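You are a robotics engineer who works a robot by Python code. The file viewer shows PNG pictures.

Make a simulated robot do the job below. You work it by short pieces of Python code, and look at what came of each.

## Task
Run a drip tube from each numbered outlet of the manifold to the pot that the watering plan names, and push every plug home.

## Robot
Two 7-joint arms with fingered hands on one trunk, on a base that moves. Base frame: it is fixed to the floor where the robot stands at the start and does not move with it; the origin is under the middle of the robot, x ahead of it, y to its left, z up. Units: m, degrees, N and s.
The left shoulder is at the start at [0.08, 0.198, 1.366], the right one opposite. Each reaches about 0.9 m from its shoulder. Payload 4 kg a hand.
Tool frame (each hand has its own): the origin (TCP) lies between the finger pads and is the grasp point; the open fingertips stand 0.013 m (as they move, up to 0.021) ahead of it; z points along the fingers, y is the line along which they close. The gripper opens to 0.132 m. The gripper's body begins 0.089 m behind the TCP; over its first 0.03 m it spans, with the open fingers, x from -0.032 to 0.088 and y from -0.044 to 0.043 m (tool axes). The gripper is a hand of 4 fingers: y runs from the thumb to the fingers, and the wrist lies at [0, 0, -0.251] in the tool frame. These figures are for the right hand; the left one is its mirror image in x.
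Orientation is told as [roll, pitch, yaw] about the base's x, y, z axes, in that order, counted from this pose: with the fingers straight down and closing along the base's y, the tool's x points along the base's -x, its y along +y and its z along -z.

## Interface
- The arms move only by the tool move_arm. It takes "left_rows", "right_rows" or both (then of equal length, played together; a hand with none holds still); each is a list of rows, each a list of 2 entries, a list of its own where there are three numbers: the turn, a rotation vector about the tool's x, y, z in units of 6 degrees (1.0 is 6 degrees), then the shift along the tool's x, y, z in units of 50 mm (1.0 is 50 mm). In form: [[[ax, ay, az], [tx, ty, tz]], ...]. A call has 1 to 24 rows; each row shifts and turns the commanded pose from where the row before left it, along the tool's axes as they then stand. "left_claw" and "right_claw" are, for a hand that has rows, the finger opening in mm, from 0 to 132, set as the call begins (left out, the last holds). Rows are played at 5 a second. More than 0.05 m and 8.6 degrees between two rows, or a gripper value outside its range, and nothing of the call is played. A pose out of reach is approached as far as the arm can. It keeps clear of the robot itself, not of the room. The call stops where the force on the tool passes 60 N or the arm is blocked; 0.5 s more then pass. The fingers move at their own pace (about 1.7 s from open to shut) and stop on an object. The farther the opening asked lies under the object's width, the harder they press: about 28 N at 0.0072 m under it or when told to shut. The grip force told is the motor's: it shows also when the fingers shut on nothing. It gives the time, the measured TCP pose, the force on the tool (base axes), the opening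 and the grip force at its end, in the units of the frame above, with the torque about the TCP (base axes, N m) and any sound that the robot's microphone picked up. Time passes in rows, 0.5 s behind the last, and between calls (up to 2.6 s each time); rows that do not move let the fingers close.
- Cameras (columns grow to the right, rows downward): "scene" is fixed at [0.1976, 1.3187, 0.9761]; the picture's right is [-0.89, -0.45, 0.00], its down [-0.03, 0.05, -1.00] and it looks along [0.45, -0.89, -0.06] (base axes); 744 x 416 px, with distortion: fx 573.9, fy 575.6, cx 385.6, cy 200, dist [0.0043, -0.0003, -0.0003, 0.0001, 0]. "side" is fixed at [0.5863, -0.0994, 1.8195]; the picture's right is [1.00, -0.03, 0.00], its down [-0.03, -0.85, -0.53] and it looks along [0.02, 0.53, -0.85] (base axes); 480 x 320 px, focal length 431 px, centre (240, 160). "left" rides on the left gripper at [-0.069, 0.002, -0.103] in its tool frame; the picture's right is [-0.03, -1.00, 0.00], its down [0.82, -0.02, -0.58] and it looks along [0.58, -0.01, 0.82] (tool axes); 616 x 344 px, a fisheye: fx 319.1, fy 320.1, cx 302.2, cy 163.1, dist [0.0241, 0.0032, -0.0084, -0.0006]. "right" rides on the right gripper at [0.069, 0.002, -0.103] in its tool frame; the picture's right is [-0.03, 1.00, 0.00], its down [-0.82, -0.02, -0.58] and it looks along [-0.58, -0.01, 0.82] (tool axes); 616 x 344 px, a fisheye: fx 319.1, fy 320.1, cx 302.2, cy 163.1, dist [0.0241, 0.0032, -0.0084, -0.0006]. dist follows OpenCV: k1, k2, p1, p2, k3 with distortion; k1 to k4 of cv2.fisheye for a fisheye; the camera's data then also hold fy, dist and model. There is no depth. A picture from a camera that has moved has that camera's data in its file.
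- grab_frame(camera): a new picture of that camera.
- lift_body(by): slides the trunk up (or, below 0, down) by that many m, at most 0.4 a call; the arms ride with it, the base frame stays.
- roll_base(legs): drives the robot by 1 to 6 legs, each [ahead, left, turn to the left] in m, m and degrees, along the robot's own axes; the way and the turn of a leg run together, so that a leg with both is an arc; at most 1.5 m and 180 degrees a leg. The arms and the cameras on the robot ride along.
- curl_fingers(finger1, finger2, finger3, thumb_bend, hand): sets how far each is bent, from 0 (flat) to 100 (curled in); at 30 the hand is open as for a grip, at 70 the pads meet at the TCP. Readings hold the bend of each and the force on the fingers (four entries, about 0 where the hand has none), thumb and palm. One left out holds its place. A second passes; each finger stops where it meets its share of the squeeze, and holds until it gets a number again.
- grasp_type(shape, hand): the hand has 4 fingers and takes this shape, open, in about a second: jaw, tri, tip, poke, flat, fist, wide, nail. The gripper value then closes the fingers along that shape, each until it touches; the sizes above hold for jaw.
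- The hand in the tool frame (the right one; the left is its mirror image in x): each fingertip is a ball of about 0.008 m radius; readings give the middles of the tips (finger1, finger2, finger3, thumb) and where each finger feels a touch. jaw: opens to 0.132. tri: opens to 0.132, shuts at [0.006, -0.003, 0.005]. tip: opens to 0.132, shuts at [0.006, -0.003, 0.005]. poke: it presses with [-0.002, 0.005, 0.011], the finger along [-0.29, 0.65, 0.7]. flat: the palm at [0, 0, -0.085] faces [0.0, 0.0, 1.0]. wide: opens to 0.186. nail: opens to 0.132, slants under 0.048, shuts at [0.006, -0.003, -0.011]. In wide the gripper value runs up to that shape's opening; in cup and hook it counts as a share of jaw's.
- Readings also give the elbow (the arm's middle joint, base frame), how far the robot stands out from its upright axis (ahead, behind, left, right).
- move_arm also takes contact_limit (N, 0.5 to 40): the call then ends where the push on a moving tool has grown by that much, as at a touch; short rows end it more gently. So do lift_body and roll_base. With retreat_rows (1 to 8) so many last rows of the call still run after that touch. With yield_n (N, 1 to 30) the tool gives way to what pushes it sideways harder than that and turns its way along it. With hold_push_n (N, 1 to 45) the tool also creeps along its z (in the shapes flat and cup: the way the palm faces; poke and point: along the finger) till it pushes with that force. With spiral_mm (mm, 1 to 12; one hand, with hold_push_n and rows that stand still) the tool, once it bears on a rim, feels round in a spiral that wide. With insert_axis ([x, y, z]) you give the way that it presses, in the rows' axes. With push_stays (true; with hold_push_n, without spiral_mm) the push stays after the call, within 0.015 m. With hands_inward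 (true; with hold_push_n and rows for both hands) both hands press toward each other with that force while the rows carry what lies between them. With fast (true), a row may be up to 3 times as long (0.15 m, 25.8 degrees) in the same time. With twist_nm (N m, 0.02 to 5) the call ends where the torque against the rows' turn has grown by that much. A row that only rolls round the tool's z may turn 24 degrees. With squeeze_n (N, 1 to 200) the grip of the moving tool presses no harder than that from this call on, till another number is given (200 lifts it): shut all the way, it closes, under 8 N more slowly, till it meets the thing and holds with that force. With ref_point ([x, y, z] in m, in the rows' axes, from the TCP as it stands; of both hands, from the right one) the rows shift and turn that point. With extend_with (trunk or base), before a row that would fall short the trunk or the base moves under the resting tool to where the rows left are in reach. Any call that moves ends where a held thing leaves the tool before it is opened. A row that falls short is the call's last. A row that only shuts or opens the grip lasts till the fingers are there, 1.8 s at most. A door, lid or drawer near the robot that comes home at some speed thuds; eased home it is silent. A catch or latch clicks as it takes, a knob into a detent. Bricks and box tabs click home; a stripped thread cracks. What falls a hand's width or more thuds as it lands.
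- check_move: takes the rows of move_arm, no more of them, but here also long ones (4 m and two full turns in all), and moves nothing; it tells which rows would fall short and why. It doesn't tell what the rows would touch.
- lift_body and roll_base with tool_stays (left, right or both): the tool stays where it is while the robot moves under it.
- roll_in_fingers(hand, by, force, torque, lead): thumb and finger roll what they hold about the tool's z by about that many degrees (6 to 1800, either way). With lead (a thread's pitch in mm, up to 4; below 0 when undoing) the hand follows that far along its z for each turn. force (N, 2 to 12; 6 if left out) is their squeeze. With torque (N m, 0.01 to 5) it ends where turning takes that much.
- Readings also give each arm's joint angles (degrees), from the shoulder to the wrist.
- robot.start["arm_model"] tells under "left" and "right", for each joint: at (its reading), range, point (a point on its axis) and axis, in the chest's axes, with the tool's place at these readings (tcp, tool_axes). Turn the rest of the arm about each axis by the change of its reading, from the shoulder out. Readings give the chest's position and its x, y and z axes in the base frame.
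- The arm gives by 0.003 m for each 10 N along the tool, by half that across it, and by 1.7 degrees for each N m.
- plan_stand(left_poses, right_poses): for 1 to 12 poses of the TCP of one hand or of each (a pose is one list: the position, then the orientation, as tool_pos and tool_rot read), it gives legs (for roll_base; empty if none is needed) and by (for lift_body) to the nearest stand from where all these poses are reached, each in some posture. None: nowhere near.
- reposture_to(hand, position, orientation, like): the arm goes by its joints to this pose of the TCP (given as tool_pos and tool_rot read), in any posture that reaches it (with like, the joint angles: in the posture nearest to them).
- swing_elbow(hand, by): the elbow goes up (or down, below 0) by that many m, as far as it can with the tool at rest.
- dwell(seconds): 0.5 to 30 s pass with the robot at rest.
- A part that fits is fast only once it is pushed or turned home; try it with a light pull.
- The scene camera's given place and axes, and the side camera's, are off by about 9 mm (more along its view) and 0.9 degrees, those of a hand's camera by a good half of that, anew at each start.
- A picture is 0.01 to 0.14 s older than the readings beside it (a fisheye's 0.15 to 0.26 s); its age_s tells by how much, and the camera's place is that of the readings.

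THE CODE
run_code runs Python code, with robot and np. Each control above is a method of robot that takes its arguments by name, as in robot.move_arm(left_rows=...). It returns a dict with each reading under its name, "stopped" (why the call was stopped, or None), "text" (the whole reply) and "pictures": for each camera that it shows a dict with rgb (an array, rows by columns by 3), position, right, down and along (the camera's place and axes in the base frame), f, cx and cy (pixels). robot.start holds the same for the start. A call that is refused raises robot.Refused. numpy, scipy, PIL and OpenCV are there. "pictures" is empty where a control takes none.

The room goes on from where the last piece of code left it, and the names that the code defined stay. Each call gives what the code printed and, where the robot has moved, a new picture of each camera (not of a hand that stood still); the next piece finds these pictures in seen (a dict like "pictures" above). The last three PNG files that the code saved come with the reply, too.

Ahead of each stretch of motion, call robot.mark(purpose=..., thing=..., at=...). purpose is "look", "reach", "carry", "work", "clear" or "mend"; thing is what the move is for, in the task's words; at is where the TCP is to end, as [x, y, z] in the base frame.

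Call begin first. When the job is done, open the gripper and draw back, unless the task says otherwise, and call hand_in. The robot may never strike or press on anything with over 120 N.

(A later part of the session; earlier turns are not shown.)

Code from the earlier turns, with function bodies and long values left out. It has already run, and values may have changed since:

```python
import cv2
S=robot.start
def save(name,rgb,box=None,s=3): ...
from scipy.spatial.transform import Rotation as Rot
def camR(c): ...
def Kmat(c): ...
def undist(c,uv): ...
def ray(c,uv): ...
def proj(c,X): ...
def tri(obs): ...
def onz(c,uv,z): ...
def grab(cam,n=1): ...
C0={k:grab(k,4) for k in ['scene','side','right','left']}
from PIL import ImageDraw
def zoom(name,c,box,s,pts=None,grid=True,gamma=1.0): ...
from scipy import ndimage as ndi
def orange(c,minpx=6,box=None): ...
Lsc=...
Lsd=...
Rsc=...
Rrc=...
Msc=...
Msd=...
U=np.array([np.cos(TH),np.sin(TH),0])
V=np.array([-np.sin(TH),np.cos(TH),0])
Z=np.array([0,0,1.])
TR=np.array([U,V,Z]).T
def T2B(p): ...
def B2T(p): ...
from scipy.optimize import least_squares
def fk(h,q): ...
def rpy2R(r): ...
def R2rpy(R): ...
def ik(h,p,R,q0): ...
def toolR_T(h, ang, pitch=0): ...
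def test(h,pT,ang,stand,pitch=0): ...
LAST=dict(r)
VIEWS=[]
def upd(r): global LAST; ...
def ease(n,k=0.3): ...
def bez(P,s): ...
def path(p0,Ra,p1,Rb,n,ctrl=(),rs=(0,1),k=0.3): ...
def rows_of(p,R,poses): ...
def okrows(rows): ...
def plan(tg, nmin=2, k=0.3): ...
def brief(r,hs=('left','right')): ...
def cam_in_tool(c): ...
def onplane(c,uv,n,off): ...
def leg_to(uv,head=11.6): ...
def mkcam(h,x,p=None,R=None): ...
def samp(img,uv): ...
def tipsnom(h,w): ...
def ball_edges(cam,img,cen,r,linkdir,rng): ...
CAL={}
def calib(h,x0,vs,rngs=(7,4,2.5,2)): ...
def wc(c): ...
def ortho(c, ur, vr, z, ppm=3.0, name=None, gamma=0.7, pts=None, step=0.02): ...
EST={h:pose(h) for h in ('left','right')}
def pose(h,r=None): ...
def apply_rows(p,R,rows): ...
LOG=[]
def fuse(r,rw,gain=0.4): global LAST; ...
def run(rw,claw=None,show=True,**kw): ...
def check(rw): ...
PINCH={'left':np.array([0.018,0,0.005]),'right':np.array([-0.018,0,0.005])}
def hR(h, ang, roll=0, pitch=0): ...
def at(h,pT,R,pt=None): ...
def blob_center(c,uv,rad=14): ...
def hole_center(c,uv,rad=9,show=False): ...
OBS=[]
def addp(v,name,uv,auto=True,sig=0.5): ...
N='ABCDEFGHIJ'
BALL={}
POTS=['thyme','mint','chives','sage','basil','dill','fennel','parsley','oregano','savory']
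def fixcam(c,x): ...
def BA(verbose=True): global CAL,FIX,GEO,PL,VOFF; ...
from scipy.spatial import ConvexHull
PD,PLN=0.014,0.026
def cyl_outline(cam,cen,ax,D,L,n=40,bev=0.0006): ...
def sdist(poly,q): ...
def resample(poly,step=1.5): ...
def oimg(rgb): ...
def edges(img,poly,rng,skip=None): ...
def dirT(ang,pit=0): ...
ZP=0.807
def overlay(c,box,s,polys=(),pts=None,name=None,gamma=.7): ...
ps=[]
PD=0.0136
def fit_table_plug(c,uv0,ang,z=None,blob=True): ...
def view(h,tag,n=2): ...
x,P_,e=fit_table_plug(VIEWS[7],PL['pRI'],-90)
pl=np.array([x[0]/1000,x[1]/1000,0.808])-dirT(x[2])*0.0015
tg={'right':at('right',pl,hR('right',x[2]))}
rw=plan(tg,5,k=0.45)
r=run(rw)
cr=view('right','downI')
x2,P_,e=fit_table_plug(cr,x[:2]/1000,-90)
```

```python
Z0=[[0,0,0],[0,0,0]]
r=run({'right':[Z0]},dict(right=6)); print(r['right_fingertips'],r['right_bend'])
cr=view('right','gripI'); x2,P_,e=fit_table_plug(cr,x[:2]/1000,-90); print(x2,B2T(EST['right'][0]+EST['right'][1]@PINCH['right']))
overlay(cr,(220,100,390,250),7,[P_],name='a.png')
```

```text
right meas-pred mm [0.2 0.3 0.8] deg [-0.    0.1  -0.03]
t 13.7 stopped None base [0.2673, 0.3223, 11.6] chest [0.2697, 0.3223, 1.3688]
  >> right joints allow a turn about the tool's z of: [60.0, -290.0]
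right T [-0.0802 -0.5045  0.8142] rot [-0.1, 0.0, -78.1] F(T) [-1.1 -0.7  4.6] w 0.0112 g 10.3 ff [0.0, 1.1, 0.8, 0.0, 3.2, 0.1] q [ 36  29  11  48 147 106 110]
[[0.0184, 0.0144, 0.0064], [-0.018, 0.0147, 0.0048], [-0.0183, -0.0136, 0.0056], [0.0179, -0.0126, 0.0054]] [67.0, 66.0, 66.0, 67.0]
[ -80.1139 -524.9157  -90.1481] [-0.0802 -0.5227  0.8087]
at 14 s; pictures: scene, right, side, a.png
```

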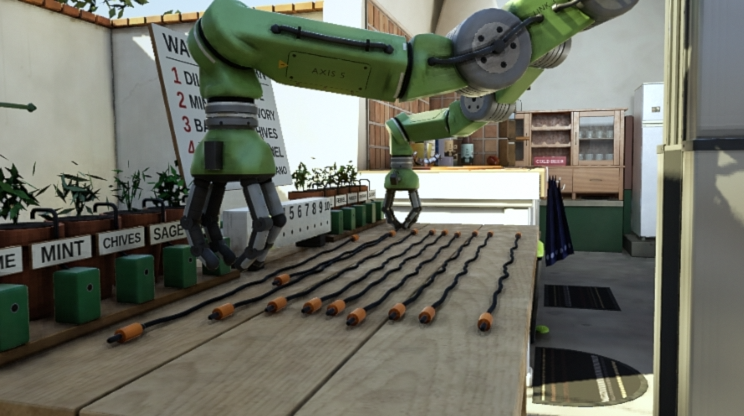

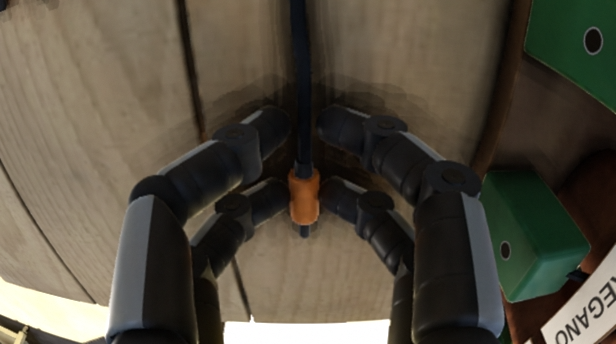

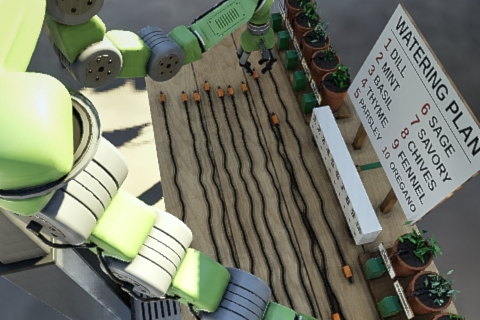

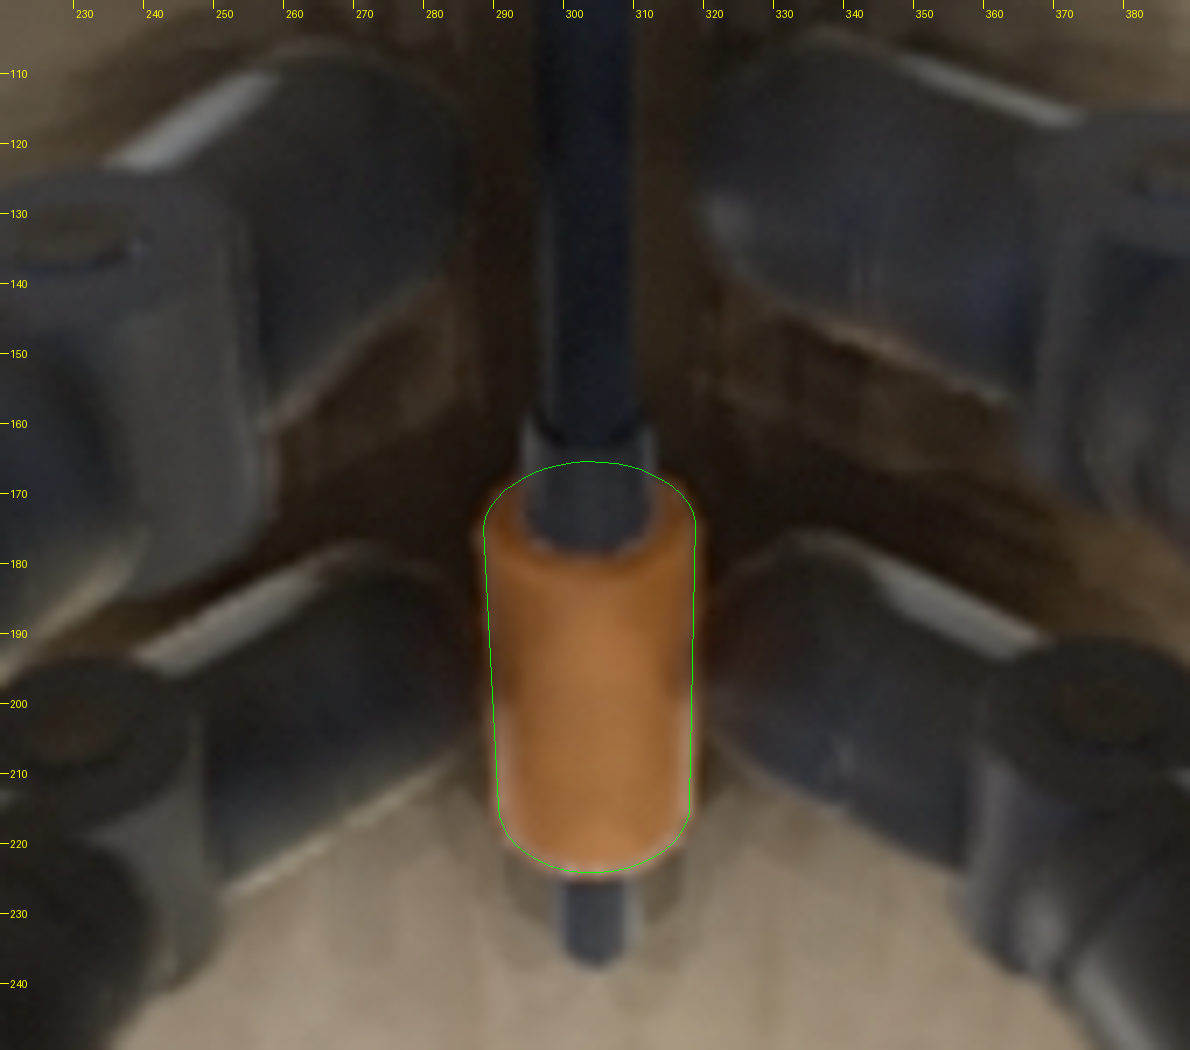

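```python
p,R=EST['right']
rw=plan({'right':dict(p=p+Z*0.045+V*0.008,R=R)},4,k=0.45); rw['right']=[Z0]+rw['right']
robot.mark(purpose="carry",thing="plug of the tube for outlet 6",at=(p+Z*0.045+V*0.008).tolist())
r=run(rw); print(r['right_fingertips'],r['right_bend']); print(r['text'])
cr=view('right','liftI')
overlay(cr,(220,100,390,250),7,[P_],name='a.png')
s=grab('scene',2); zoom('b.png',s,(350,170,460,250),12,gamma=.7)
```

```text
right meas-pred mm [-1.5 -0.6 -0. ] deg [-0.1  -0.04 -0.12]
t 15.5 stopped None base [0.2673, 0.3223, 11.6] chest [0.2691, 0.3219, 1.37]
  >> right joints allow a turn about the tool's z of: [70.0, -280.0]
right T [-0.0818 -0.4973  0.8587] rot [0.0, -0.1, -78.2] F(T) [-0.3 -0.   0.3] w 0.0079 g 7.7 ff [0.0, 9.0, 8.8, 0.0, 0.0, 0.1] q [ 35  23  19  54 140 118 105]
[[0.0188, 0.0092, 0.0049], [-0.0181, 0.0123, 0.0053], [-0.0184, -0.0118, 0.0044], [0.0174, -0.0091, 0.0035]] [70.0, 68.0, 68.0, 68.0]
clock: 15.5
left_tool_pos: [0.6621, 0.805, 0.8689]
left_tool_rot: [0.0, 0.1, -78.5]
left_contact_force: [0.4, 0.8, -0.2]
left_wrist_torque: [0.01, -0.02, 0.02]
left_width: 0.0225
left_grasp_force: 0.0
left_shape: jaw
left_bend: [64.0, 64.0, 64.0, 63.0]
left_finger forces: [0.0, 0.0, 0.0, 0.0, 0.1, 0.1]
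left_fingertips: [[-0.0176, 0.0194, 0.0055], [0.0183, 0.0193, 0.0057], [0.0183, -0.0194, 0.0055], [-0.0171, -0.0184, 0.0047]]
left_joint angles: [26.4, -2.3, 48.2, 52.5, 138.2, 121.7, 111.9]
left_elbow: [0.4161, 0.6182, 1.1103]
right_tool_pos: [0.8562, -0.0613, 0.8587]
right_tool_rot: [0.0, -0.1, -78.2]
right_contact_force: [-0.3, -0.1, 0.3]
right_wrist_torque: [-0.04, 0.0, 0.0]
right_width: 0.0079
right_grasp_force: 7.7
right_shape: tip
right_bend: [70.0, 68.0, 68.0, 68.0]
right_finger forces: [0.0, 9.0, 8.8, 0.0, 0.0, 0.1]
right_fingertips: [[0.0188, 0.0092, 0.0049], [-0.0181, 0.0123, 0.0053], [-0.0184, -0.0118, 0.0044], [0.0174, -0.0091, 0.0035]]
right_touch: [-, [-0.0181, 0.0074, 0.0048], [-0.0179, -0.0071, 0.0064], -]
right_joint angles: [35.0, 23.3, 18.6, 54.2, 140.2, 118.0, 104.7]
right_elbow: [0.5729, 0.064, 1.1124]
right joints allow a turn about the tool's z of: [70.0, -280.0]
trunk travel left (down, up): [-0.778, 0.062]
robot x, y, heading: [0.2673, 0.3223, 11.6]
stands out: [0.558, 0.275, 0.453, 0.548]
chest position: [0.2691, 0.3219, 1.37]
chest axes: [[0.9803, 0.1977, -0.0025], [-0.1977, 0.9803, 0.0005], [0.0026, 0.0, 1.0]]
at 16 s; pictures: scene, right, side, a.png, b.png
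```

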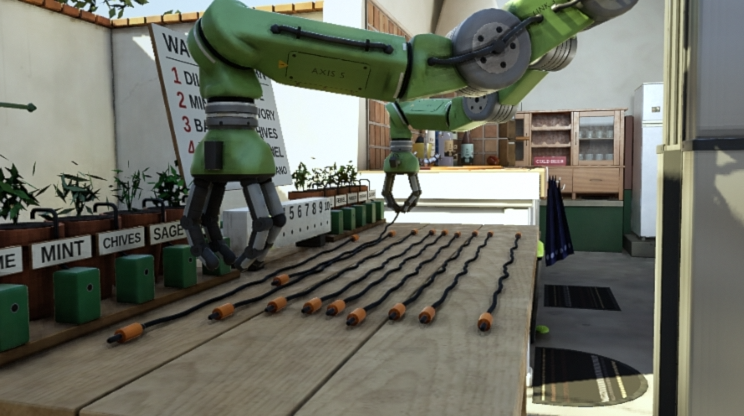

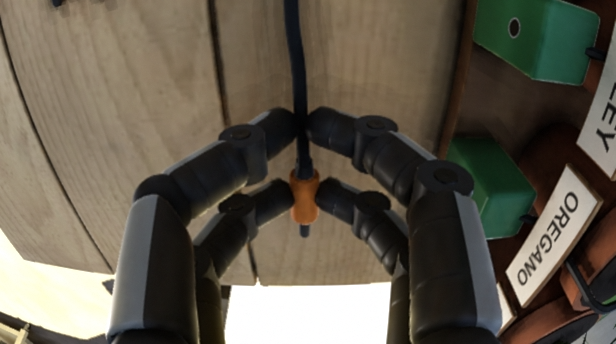

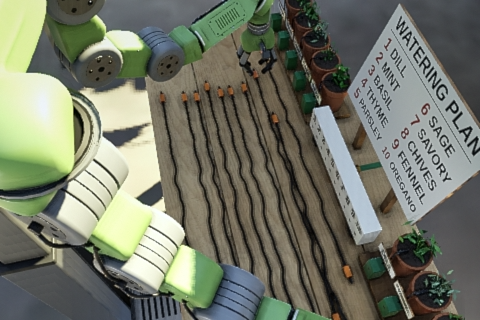

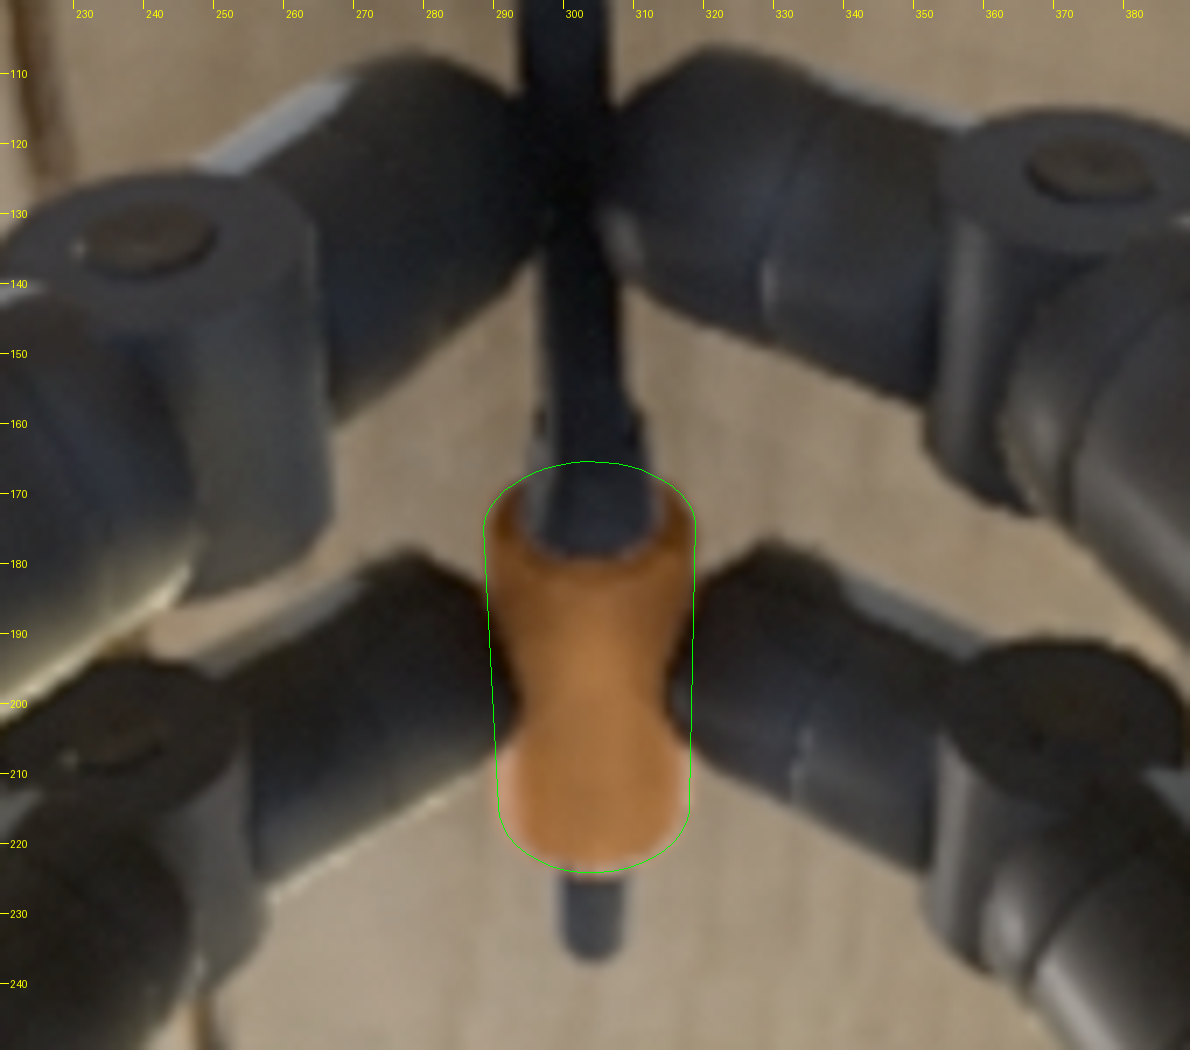

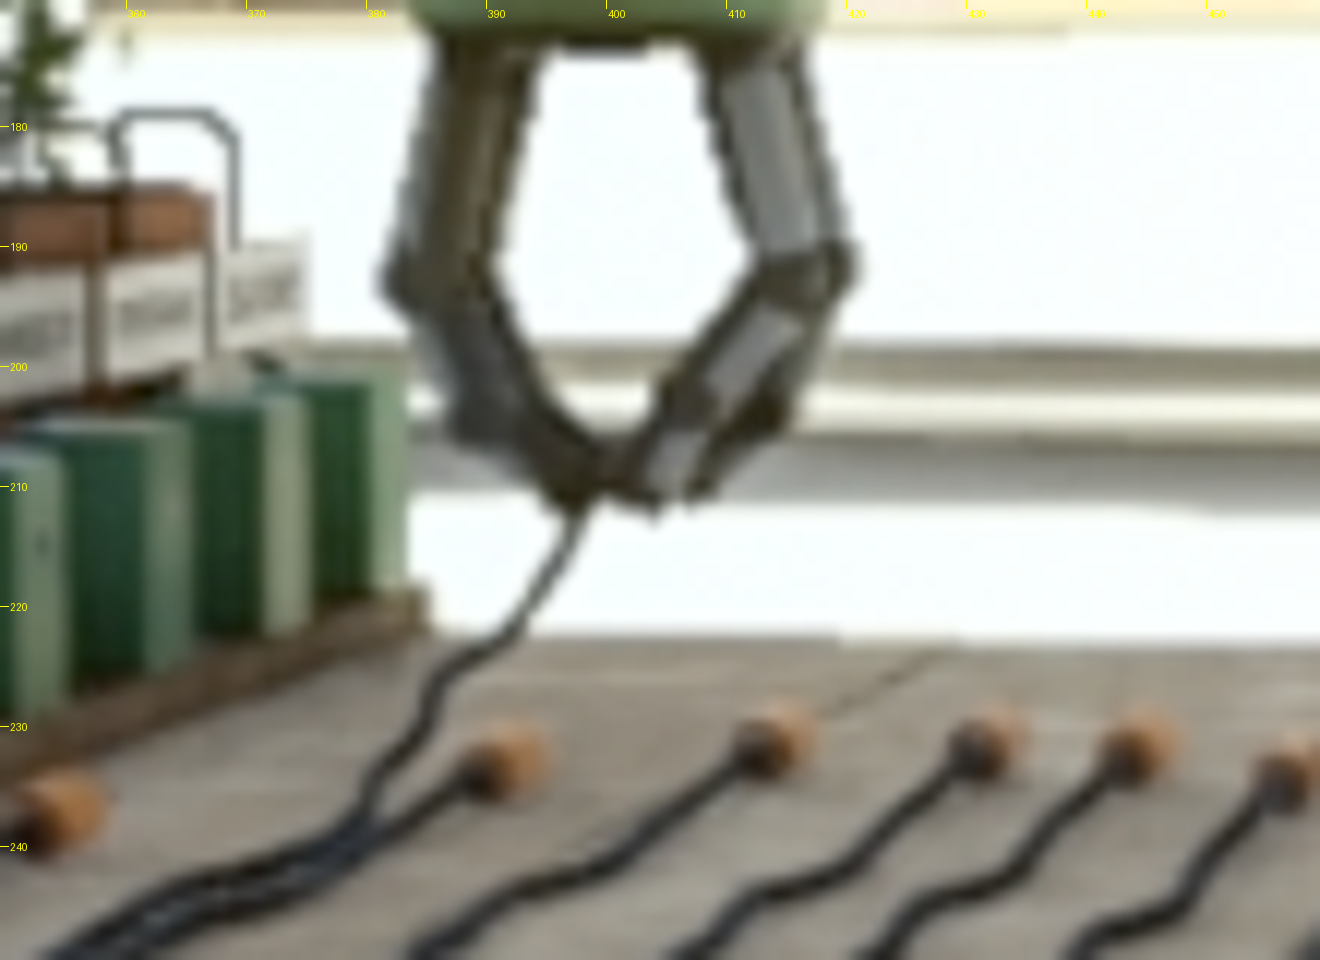

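```python
tg={'left':at('left',(-0.079,0.2285,0.853),hR('left',90))}
rw=plan(tg,5,k=0.4)
if check(rw):
    robot.mark(purpose="reach",thing="other plug of the tube for outlet 6",at=tg['left']['p'].tolist())
    r=run(rw,dict(left=19))
    cl=view('left','preI'); x,P_,e=fit_table_plug(cl,PL['pLI'],90); print(x)
    ortho(wc(cl),(-0.13,-0.04),(0.16,0.28),0.8025,10,'a.png',step=0.005)
    overlay(cl,(0,0,616,344),2.5,[P_],name='b.png')
```

```text
every row is in reach
   left meas-pred mm [0.2 0.9 0.7] deg [ 0.2 -0.  -0. ]
t 17.2 stopped None base [0.2673, 0.3223, 11.6] chest [0.27, 0.3218, 1.3708]
  >> left joints allow a turn about the tool's z of: [320.0, -40.0]
left T [-0.0788  0.2114  0.8587] rot [0.0, 0.2, -78.4] F(T) [-0.4 -0.2  0.2] w 0.0186 g 0.1 ff [0.0, 0.1, 0.0, 0.0, 0.0, 0.0] q [  3  -7  46  61 137 124 134]
[-78.0628 229.0798  89.8926]
at 17 s; pictures: scene, left, side, a.png, b.png
```

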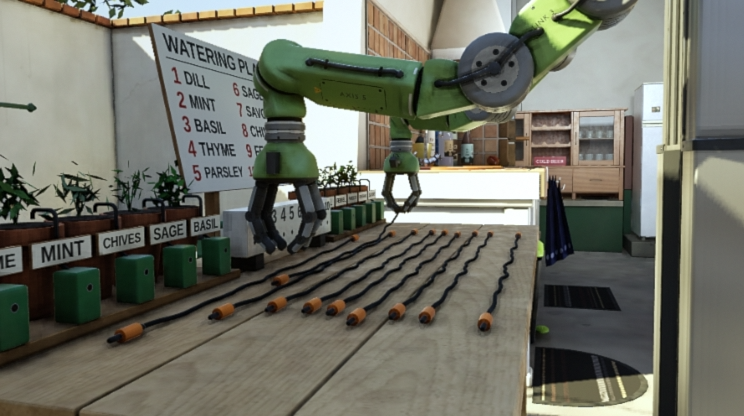

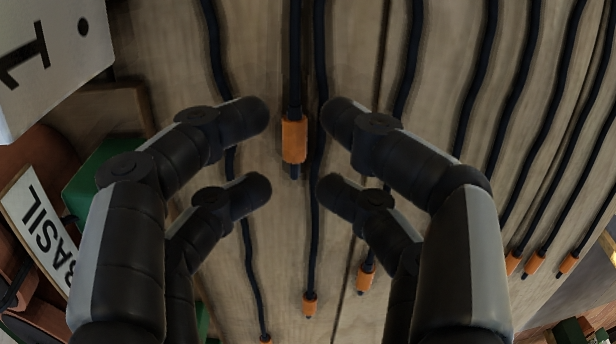

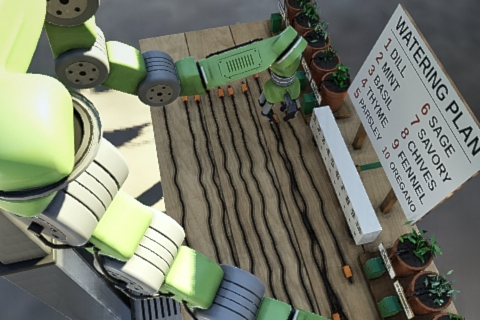

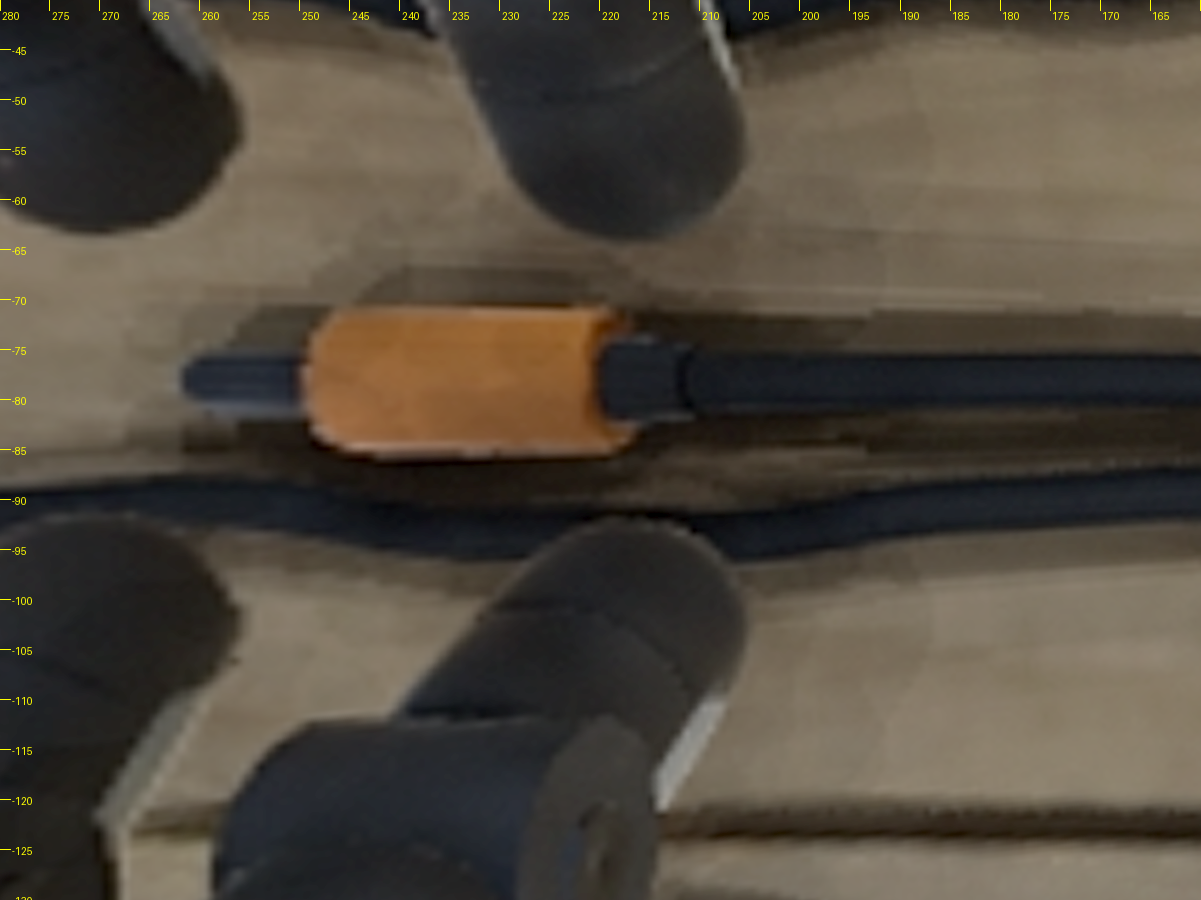

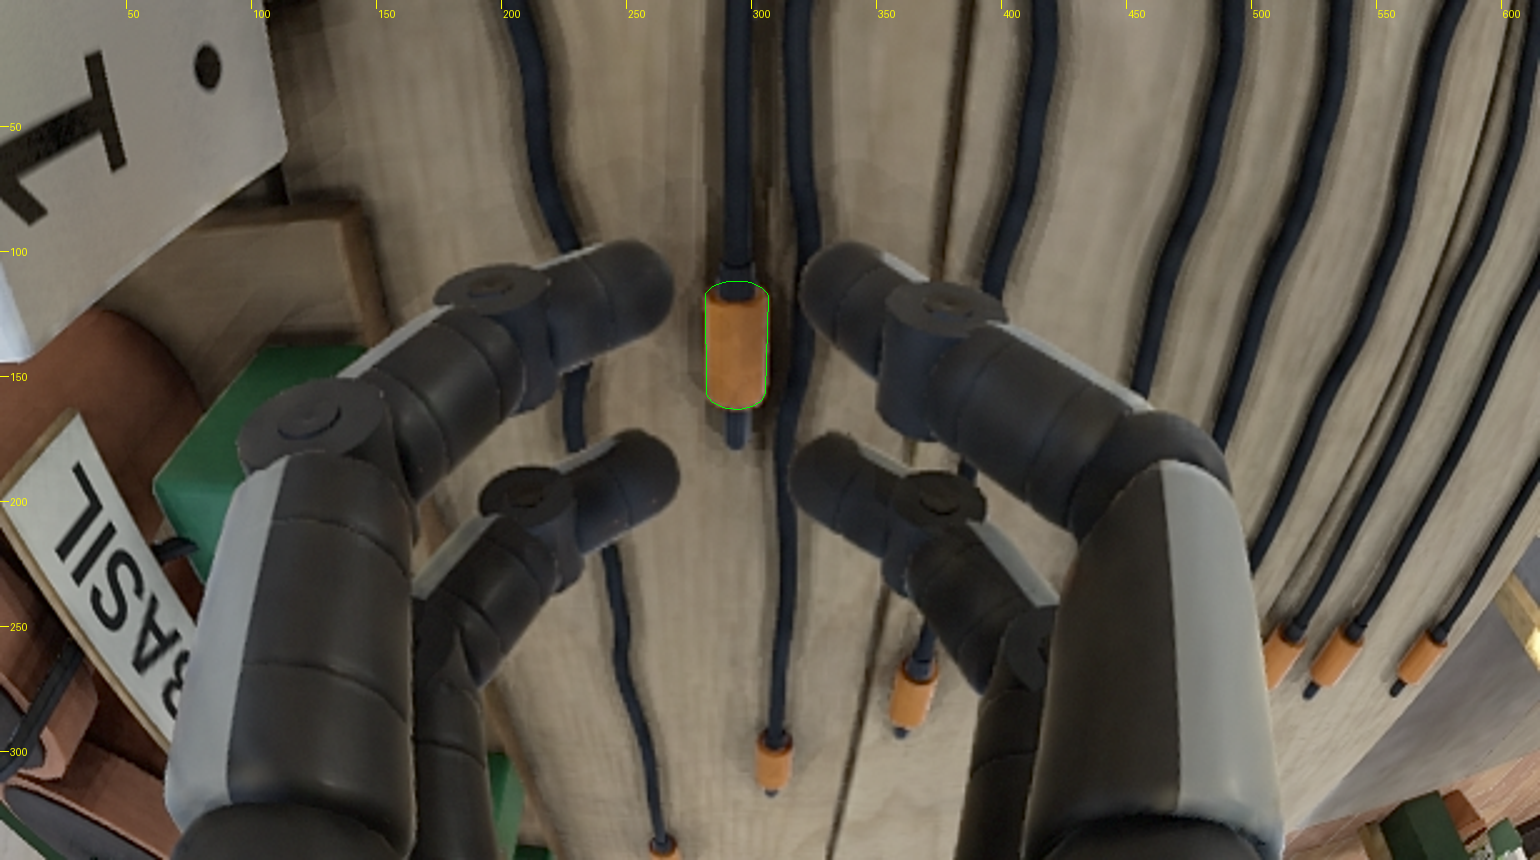

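```python
def via(h,pts,Rs=None):
    p,R=EST[h]; return rows_of(p,R,[(q['p'],q['R']) for q in pts])
Rl=hR('left',90); vv=x[1]/1000-0.0015
pts=[at('left',(-0.0780,vv,0.842),Rl),at('left',(-0.0768,vv,0.826),Rl),at('left',(-0.0765,vv,0.817),Rl),at('left',(-0.0760,vv,0.8132),Rl),at('left',(-0.0730,vv,0.8118),Rl),at('left',(-0.0690,vv,0.8100),Rl),at('left',(-0.0685,vv,0.8095),Rl)]
rw={'left':via('left',pts)}
robot.mark(purpose="reach",thing="other plug of the tube for outlet 6",at=pts[-1]['p'].tolist())
r=run(rw); print(r['left_fingertips'],r.get('left_touch'))
cl=view('left','downI'); x2,P_,e=fit_table_plug(cl,(-0.072,0.229),90); print(x2,B2T(EST['left'][0]+EST['left'][1]@PINCH['left']))
overlay(cl,(190,70,400,260),6,[P_],name='a.png',gamma=.5)
```

```text
left meas-pred mm [-1.1 -0.1  4. ] deg [0.3 0.3 0.1]
t 19.1 stopped None base [0.2672, 0.3223, 11.6] chest [0.2679, 0.3204, 1.3701]
  >> left joints allow a turn about the tool's z of: [320.0, -30.0]
left T [-0.0696  0.2095  0.8185] rot [-0.3, 0.3, -78.3] F(T) [-4.7  0.  10.5] w 0.0196 g 0.0 ff [0.0, 0.0, 0.1, 0.0, 0.0, 0.0] q [  2  -1  37  57 142 115 140]
[[-0.0175, 0.0172, 0.0052], [0.0178, 0.0174, 0.0046], [0.0182, -0.0213, 0.0057], [-0.0184, -0.0176, 0.0058]] None
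[-77.4633 232.3632  90.0155] [-0.0697  0.2275  0.8136]
at 19 s; pictures: scene, left, side, a.png
```

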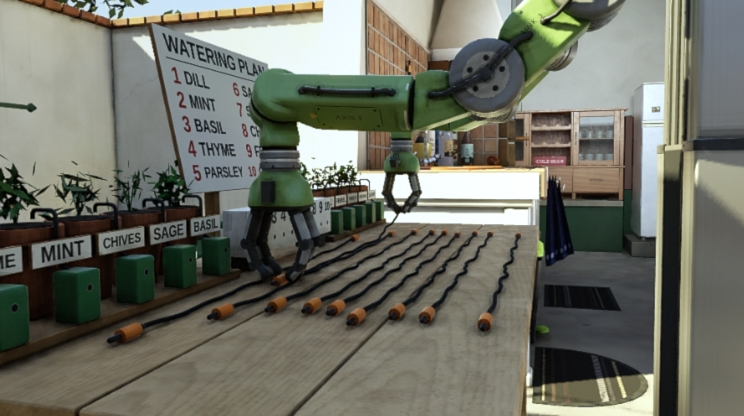

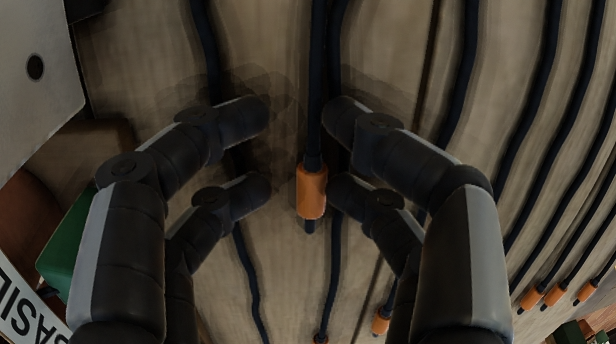

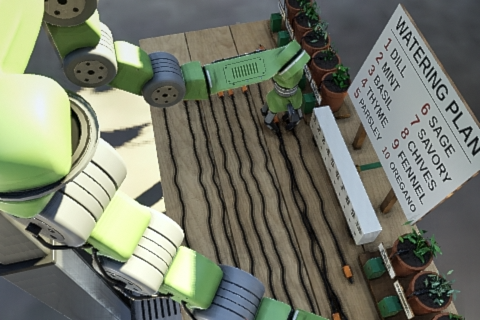

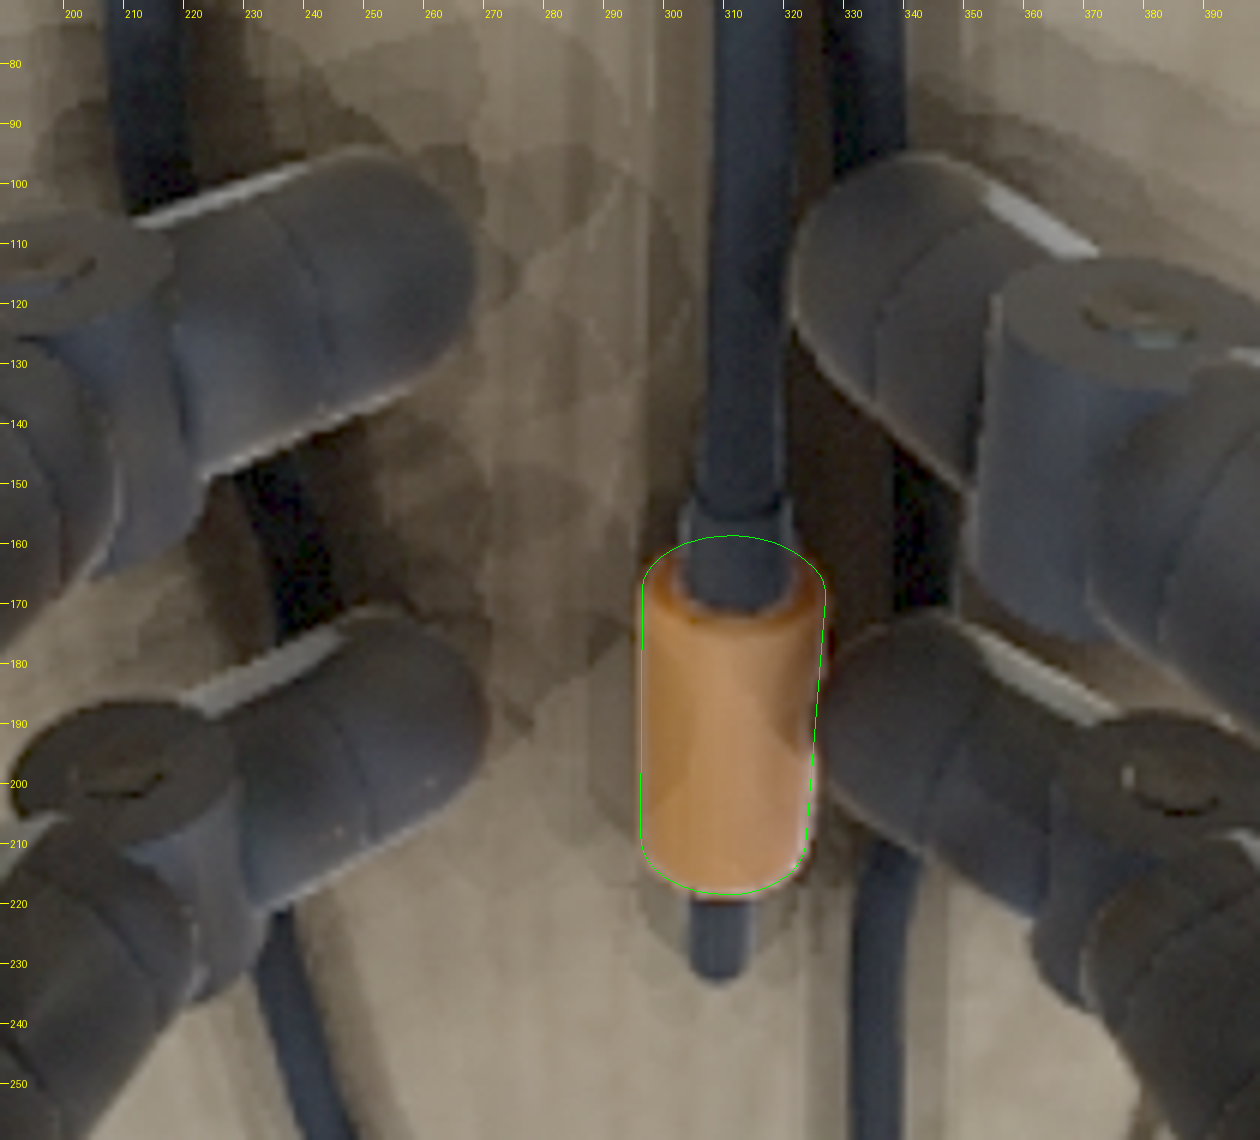

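```python
for c,uv in ((VIEWS[-2],(83,27)),(VIEWS[-1],(35,67))):
    h1=hole_center(c,uv,15); print(h1,proj(wc(c),T2B(HOLE['m1'])), B2T(onplane(wc(c),h1[0],U,T2B(HOLE['m1'])@U)),HOLE['m1'])
    for n in ('pLH','pLG'):
        b=blob_center(c,proj(wc(c),T2B([*PL[n],ZP]))); print(n,b,B2T(onz(wc(c),b[0],ZP)) if b else None)
s=grab('scene',3); zoom('a.png',s,(230,230,340,310),12,gamma=.6)
print(r['text'])
```

```text
(array([82.5958, 26.5572]), 156.78125) [86.0495 30.1334] [0.0047 0.1528 0.8505] [0.0047 0.1547 0.8486]
pLH (array([308.3581, 306.0524]), 229) [-0.0914  0.4085  0.807 ]
pLG (array([363.6311, 278.4695]), 328) [-0.1368  0.3636  0.807 ]
(array([34.7747, 67.1021]), 321.09375) [38.2423 63.98  ] [0.0047 0.155  0.8504] [0.0047 0.1547 0.8486]
pLH None None
pLG (array([379.6063, 323.1568]), 287) [-0.1374  0.3711  0.807 ]
clock: 19.1
left_tool_pos: [0.726, 0.6335, 0.8185]
left_tool_rot: [-0.3, 0.3, -78.3]
left_contact_force: [-4.6, -0.9, 10.5]
left_wrist_torque: [0.04, 0.29, 0.08]
left_width: 0.0196
left_grasp_force: 0.0
left_shape: jaw
left_bend: [64.0, 64.0, 62.0, 64.0]
left_finger forces: [0.0, 0.0, 0.1, 0.0, 0.0, 0.0]
left_fingertips: [[-0.0175, 0.0172, 0.0052], [0.0178, 0.0174, 0.0046], [0.0182, -0.0213, 0.0057], [-0.0184, -0.0176, 0.0058]]
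left_joint angles: [2.2, -1.0, 37.2, 57.0, 141.9, 114.6, 140.1]
left_elbow: [0.4301, 0.5607, 1.0875]
right_tool_pos: [0.8564, -0.0619, 0.8586]
right_tool_rot: [0.0, 0.0, -78.1]
right_contact_force: [0.2, 0.0, -0.5]
right_wrist_torque: [0.0, 0.0, 0.01]
right_width: 0.0045
right_grasp_force: 0.3
right_shape: tip
right_bend: [69.0, 67.0, 67.0, 69.0]
right_finger forces: [0.0, 1.9, 1.9, 0.1, 0.0, 0.0]
right_fingertips: [[0.0184, 0.0104, 0.004], [-0.0173, 0.0132, 0.0061], [-0.0185, -0.0132, 0.0062], [0.0178, -0.0091, 0.0046]]
right_touch: [-, [-0.0177, 0.0069, 0.0066], [-0.0179, -0.0069, 0.0066], -]
right_joint angles: [34.9, 23.6, 18.3, 53.8, 140.3, 117.8, 104.9]
right_elbow: [0.5735, 0.0619, 1.116]
left joints allow a turn about the tool's z of: [320.0, -30.0]
trunk travel left (down, up): [-0.778, 0.062]
robot x, y, heading: [0.2672, 0.3223, 11.6]
stands out: [0.573, 0.275, 0.275, 0.549]
chest position: [0.2679, 0.3204, 1.3701]
chest axes: [[0.9802, 0.1979, -0.0005], [-0.1979, 0.9802, 0.0014], [0.0008, -0.0013, 1.0]]
at 19 s; pictures: a.png
```

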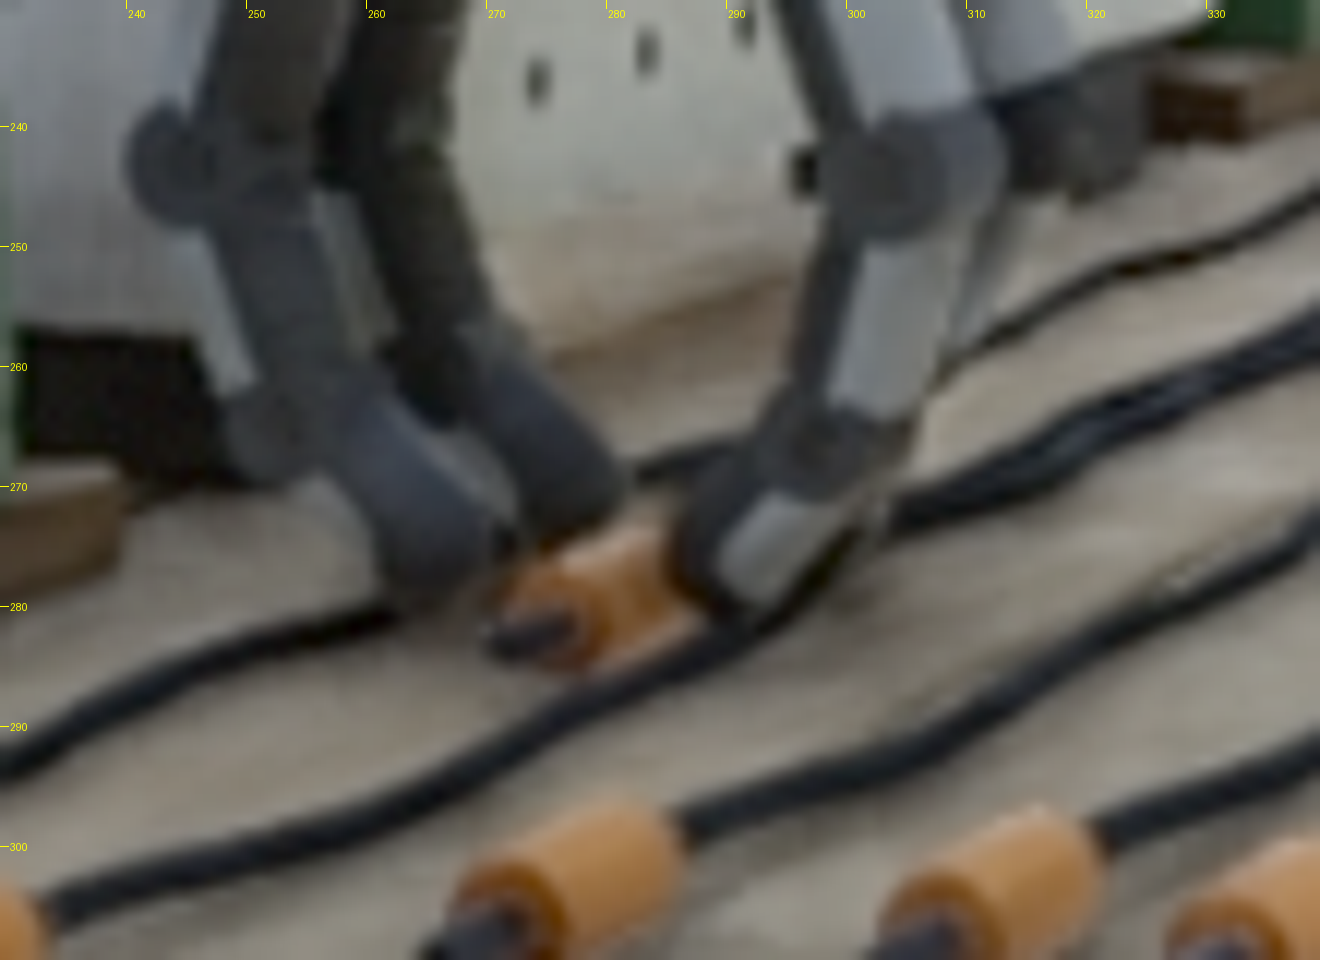

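```python
EST['left']=(pts[-1]['p'],pts[-1]['R'])
ACT=dict(EST)
def fuse(r,rw,gain=0.35):
    global LAST
    LAST=r
    for h in ('left','right'):
        pm,Rm=pose(h,r); F=np.array(r[h+'_contact_force'])
        if rw is None or (r['stopped'] and h in rw): EST[h]=(pm,Rm); ACT[h]=(pm,Rm); continue
        p,R=apply_rows(*EST[h],rw.get(h,[]))
        dp=pm-p; dw=Rot.from_matrix(Rm@R.T).as_rotvec()
        loaded=np.linalg.norm(F)>2.5
        g=0 if loaded else (gain if np.linalg.norm(dp)<0.004 else 1.0)
        if h in rw: print('  ',h,'meas-pred mm',np.round(dp@TR*1000,1),'deg',np.round(np.degrees(dw@TR),2))
        EST[h]=(p+g*dp,Rot.from_rotvec(g*dw).as_matrix()@R)
        ACT[h]=(pm,Rm) if loaded else EST[h]
    LOG.append((r['clock'],rw,{k:v for k,v in r.items() if k not in('pictures','text')}))
def view(h,tag,n=2):
    c=grab(h,n); c['p'],c['R']=ACT[h]; c['h']=h; c['tag']=tag; c['tips']=np.array(LAST[h+'_fingertips']); c['w']=LAST[h+'_width']
    VIEWS.append(c); return c
def pinchT(h): return B2T(ACT[h][0]+ACT[h][1]@PINCH[h])
pts=[at('left',(-0.0685,vv,z),Rl) for z in (0.8125,0.8140,0.8140,0.8140,0.8130,0.8110,0.8090)]
rw={'left':via('left',pts),'right':[Z0]*len(pts)}
robot.mark(purpose="mend",thing="other plug of the tube for outlet 6",at=pts[-1]['p'].tolist())
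r=run(rw,dict(left=14,right=0)); print(r['left_fingertips'],r.get('left_touch')); print(r['right_fingertips'],r.get('right_touch'))
cl=view('left','downI2'); x2,P_,e=fit_table_plug(cl,(-0.070,0.229),90); print(x2,pinchT('left'))
overlay(cl,(190,70,400,260),6,[P_],name='a.png',gamma=.5)
cr=view('right','holdI'); zoom('b.png',cr,(220,100,390,250),7,gamma=.7)
```

```text
t 20.2 stopped stopped in row 3 (left hand): the held thing left the tool; the commanded pose is now the measured one base [0.2674, 0.3223, 11.6] chest [0.2708, 0.3216, 1.3704]
  >> left joints allow a turn about the tool's z of: [320.0, -30.0]
  >> right joints allow a turn about the tool's z of: [60.0, -280.0]
  >> stopped in row 3 (left hand): the held thing left the tool; the commanded pose is now the measured one
left T [-0.0693  0.2104  0.8193] rot [0.1, 0.2, -78.5] F(T) [1.3 1.  3. ] w 0.0143 g 0.1 ff [0.1, 0.1, 0.0, 0.0, 0.0, 0.1] q [  2  -2  38  58 142 114 140]
right T [-0.0812 -0.4974  0.8576] rot [0.0, 0.0, -78.2] F(T) [1.7 0.8 0. ] w 0.0047 g 28.1 ff [0.0, 24.2, 23.7, 0.1, 0.0, 0.1] q [ 35  24  18  54 140 118 105]
[[-0.0177, 0.0137, 0.0054], [0.0184, 0.017, 0.0066], [0.0178, -0.0135, 0.0052], [-0.0183, -0.0152, 0.0052]] None
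[[0.0177, 0.0072, 0.0036], [-0.0178, 0.0109, 0.005], [-0.0176, -0.0109, 0.0049], [0.0177, -0.0067, 0.0032]] [None, [-0.0182, 0.0053, 0.0062], [-0.018, -0.0075, 0.0069], None]
[-69.5138 232.8979  90.6288] [-0.0693  0.2285  0.8144]
at 20 s; pictures: scene, left, side, a.png, b.png
```

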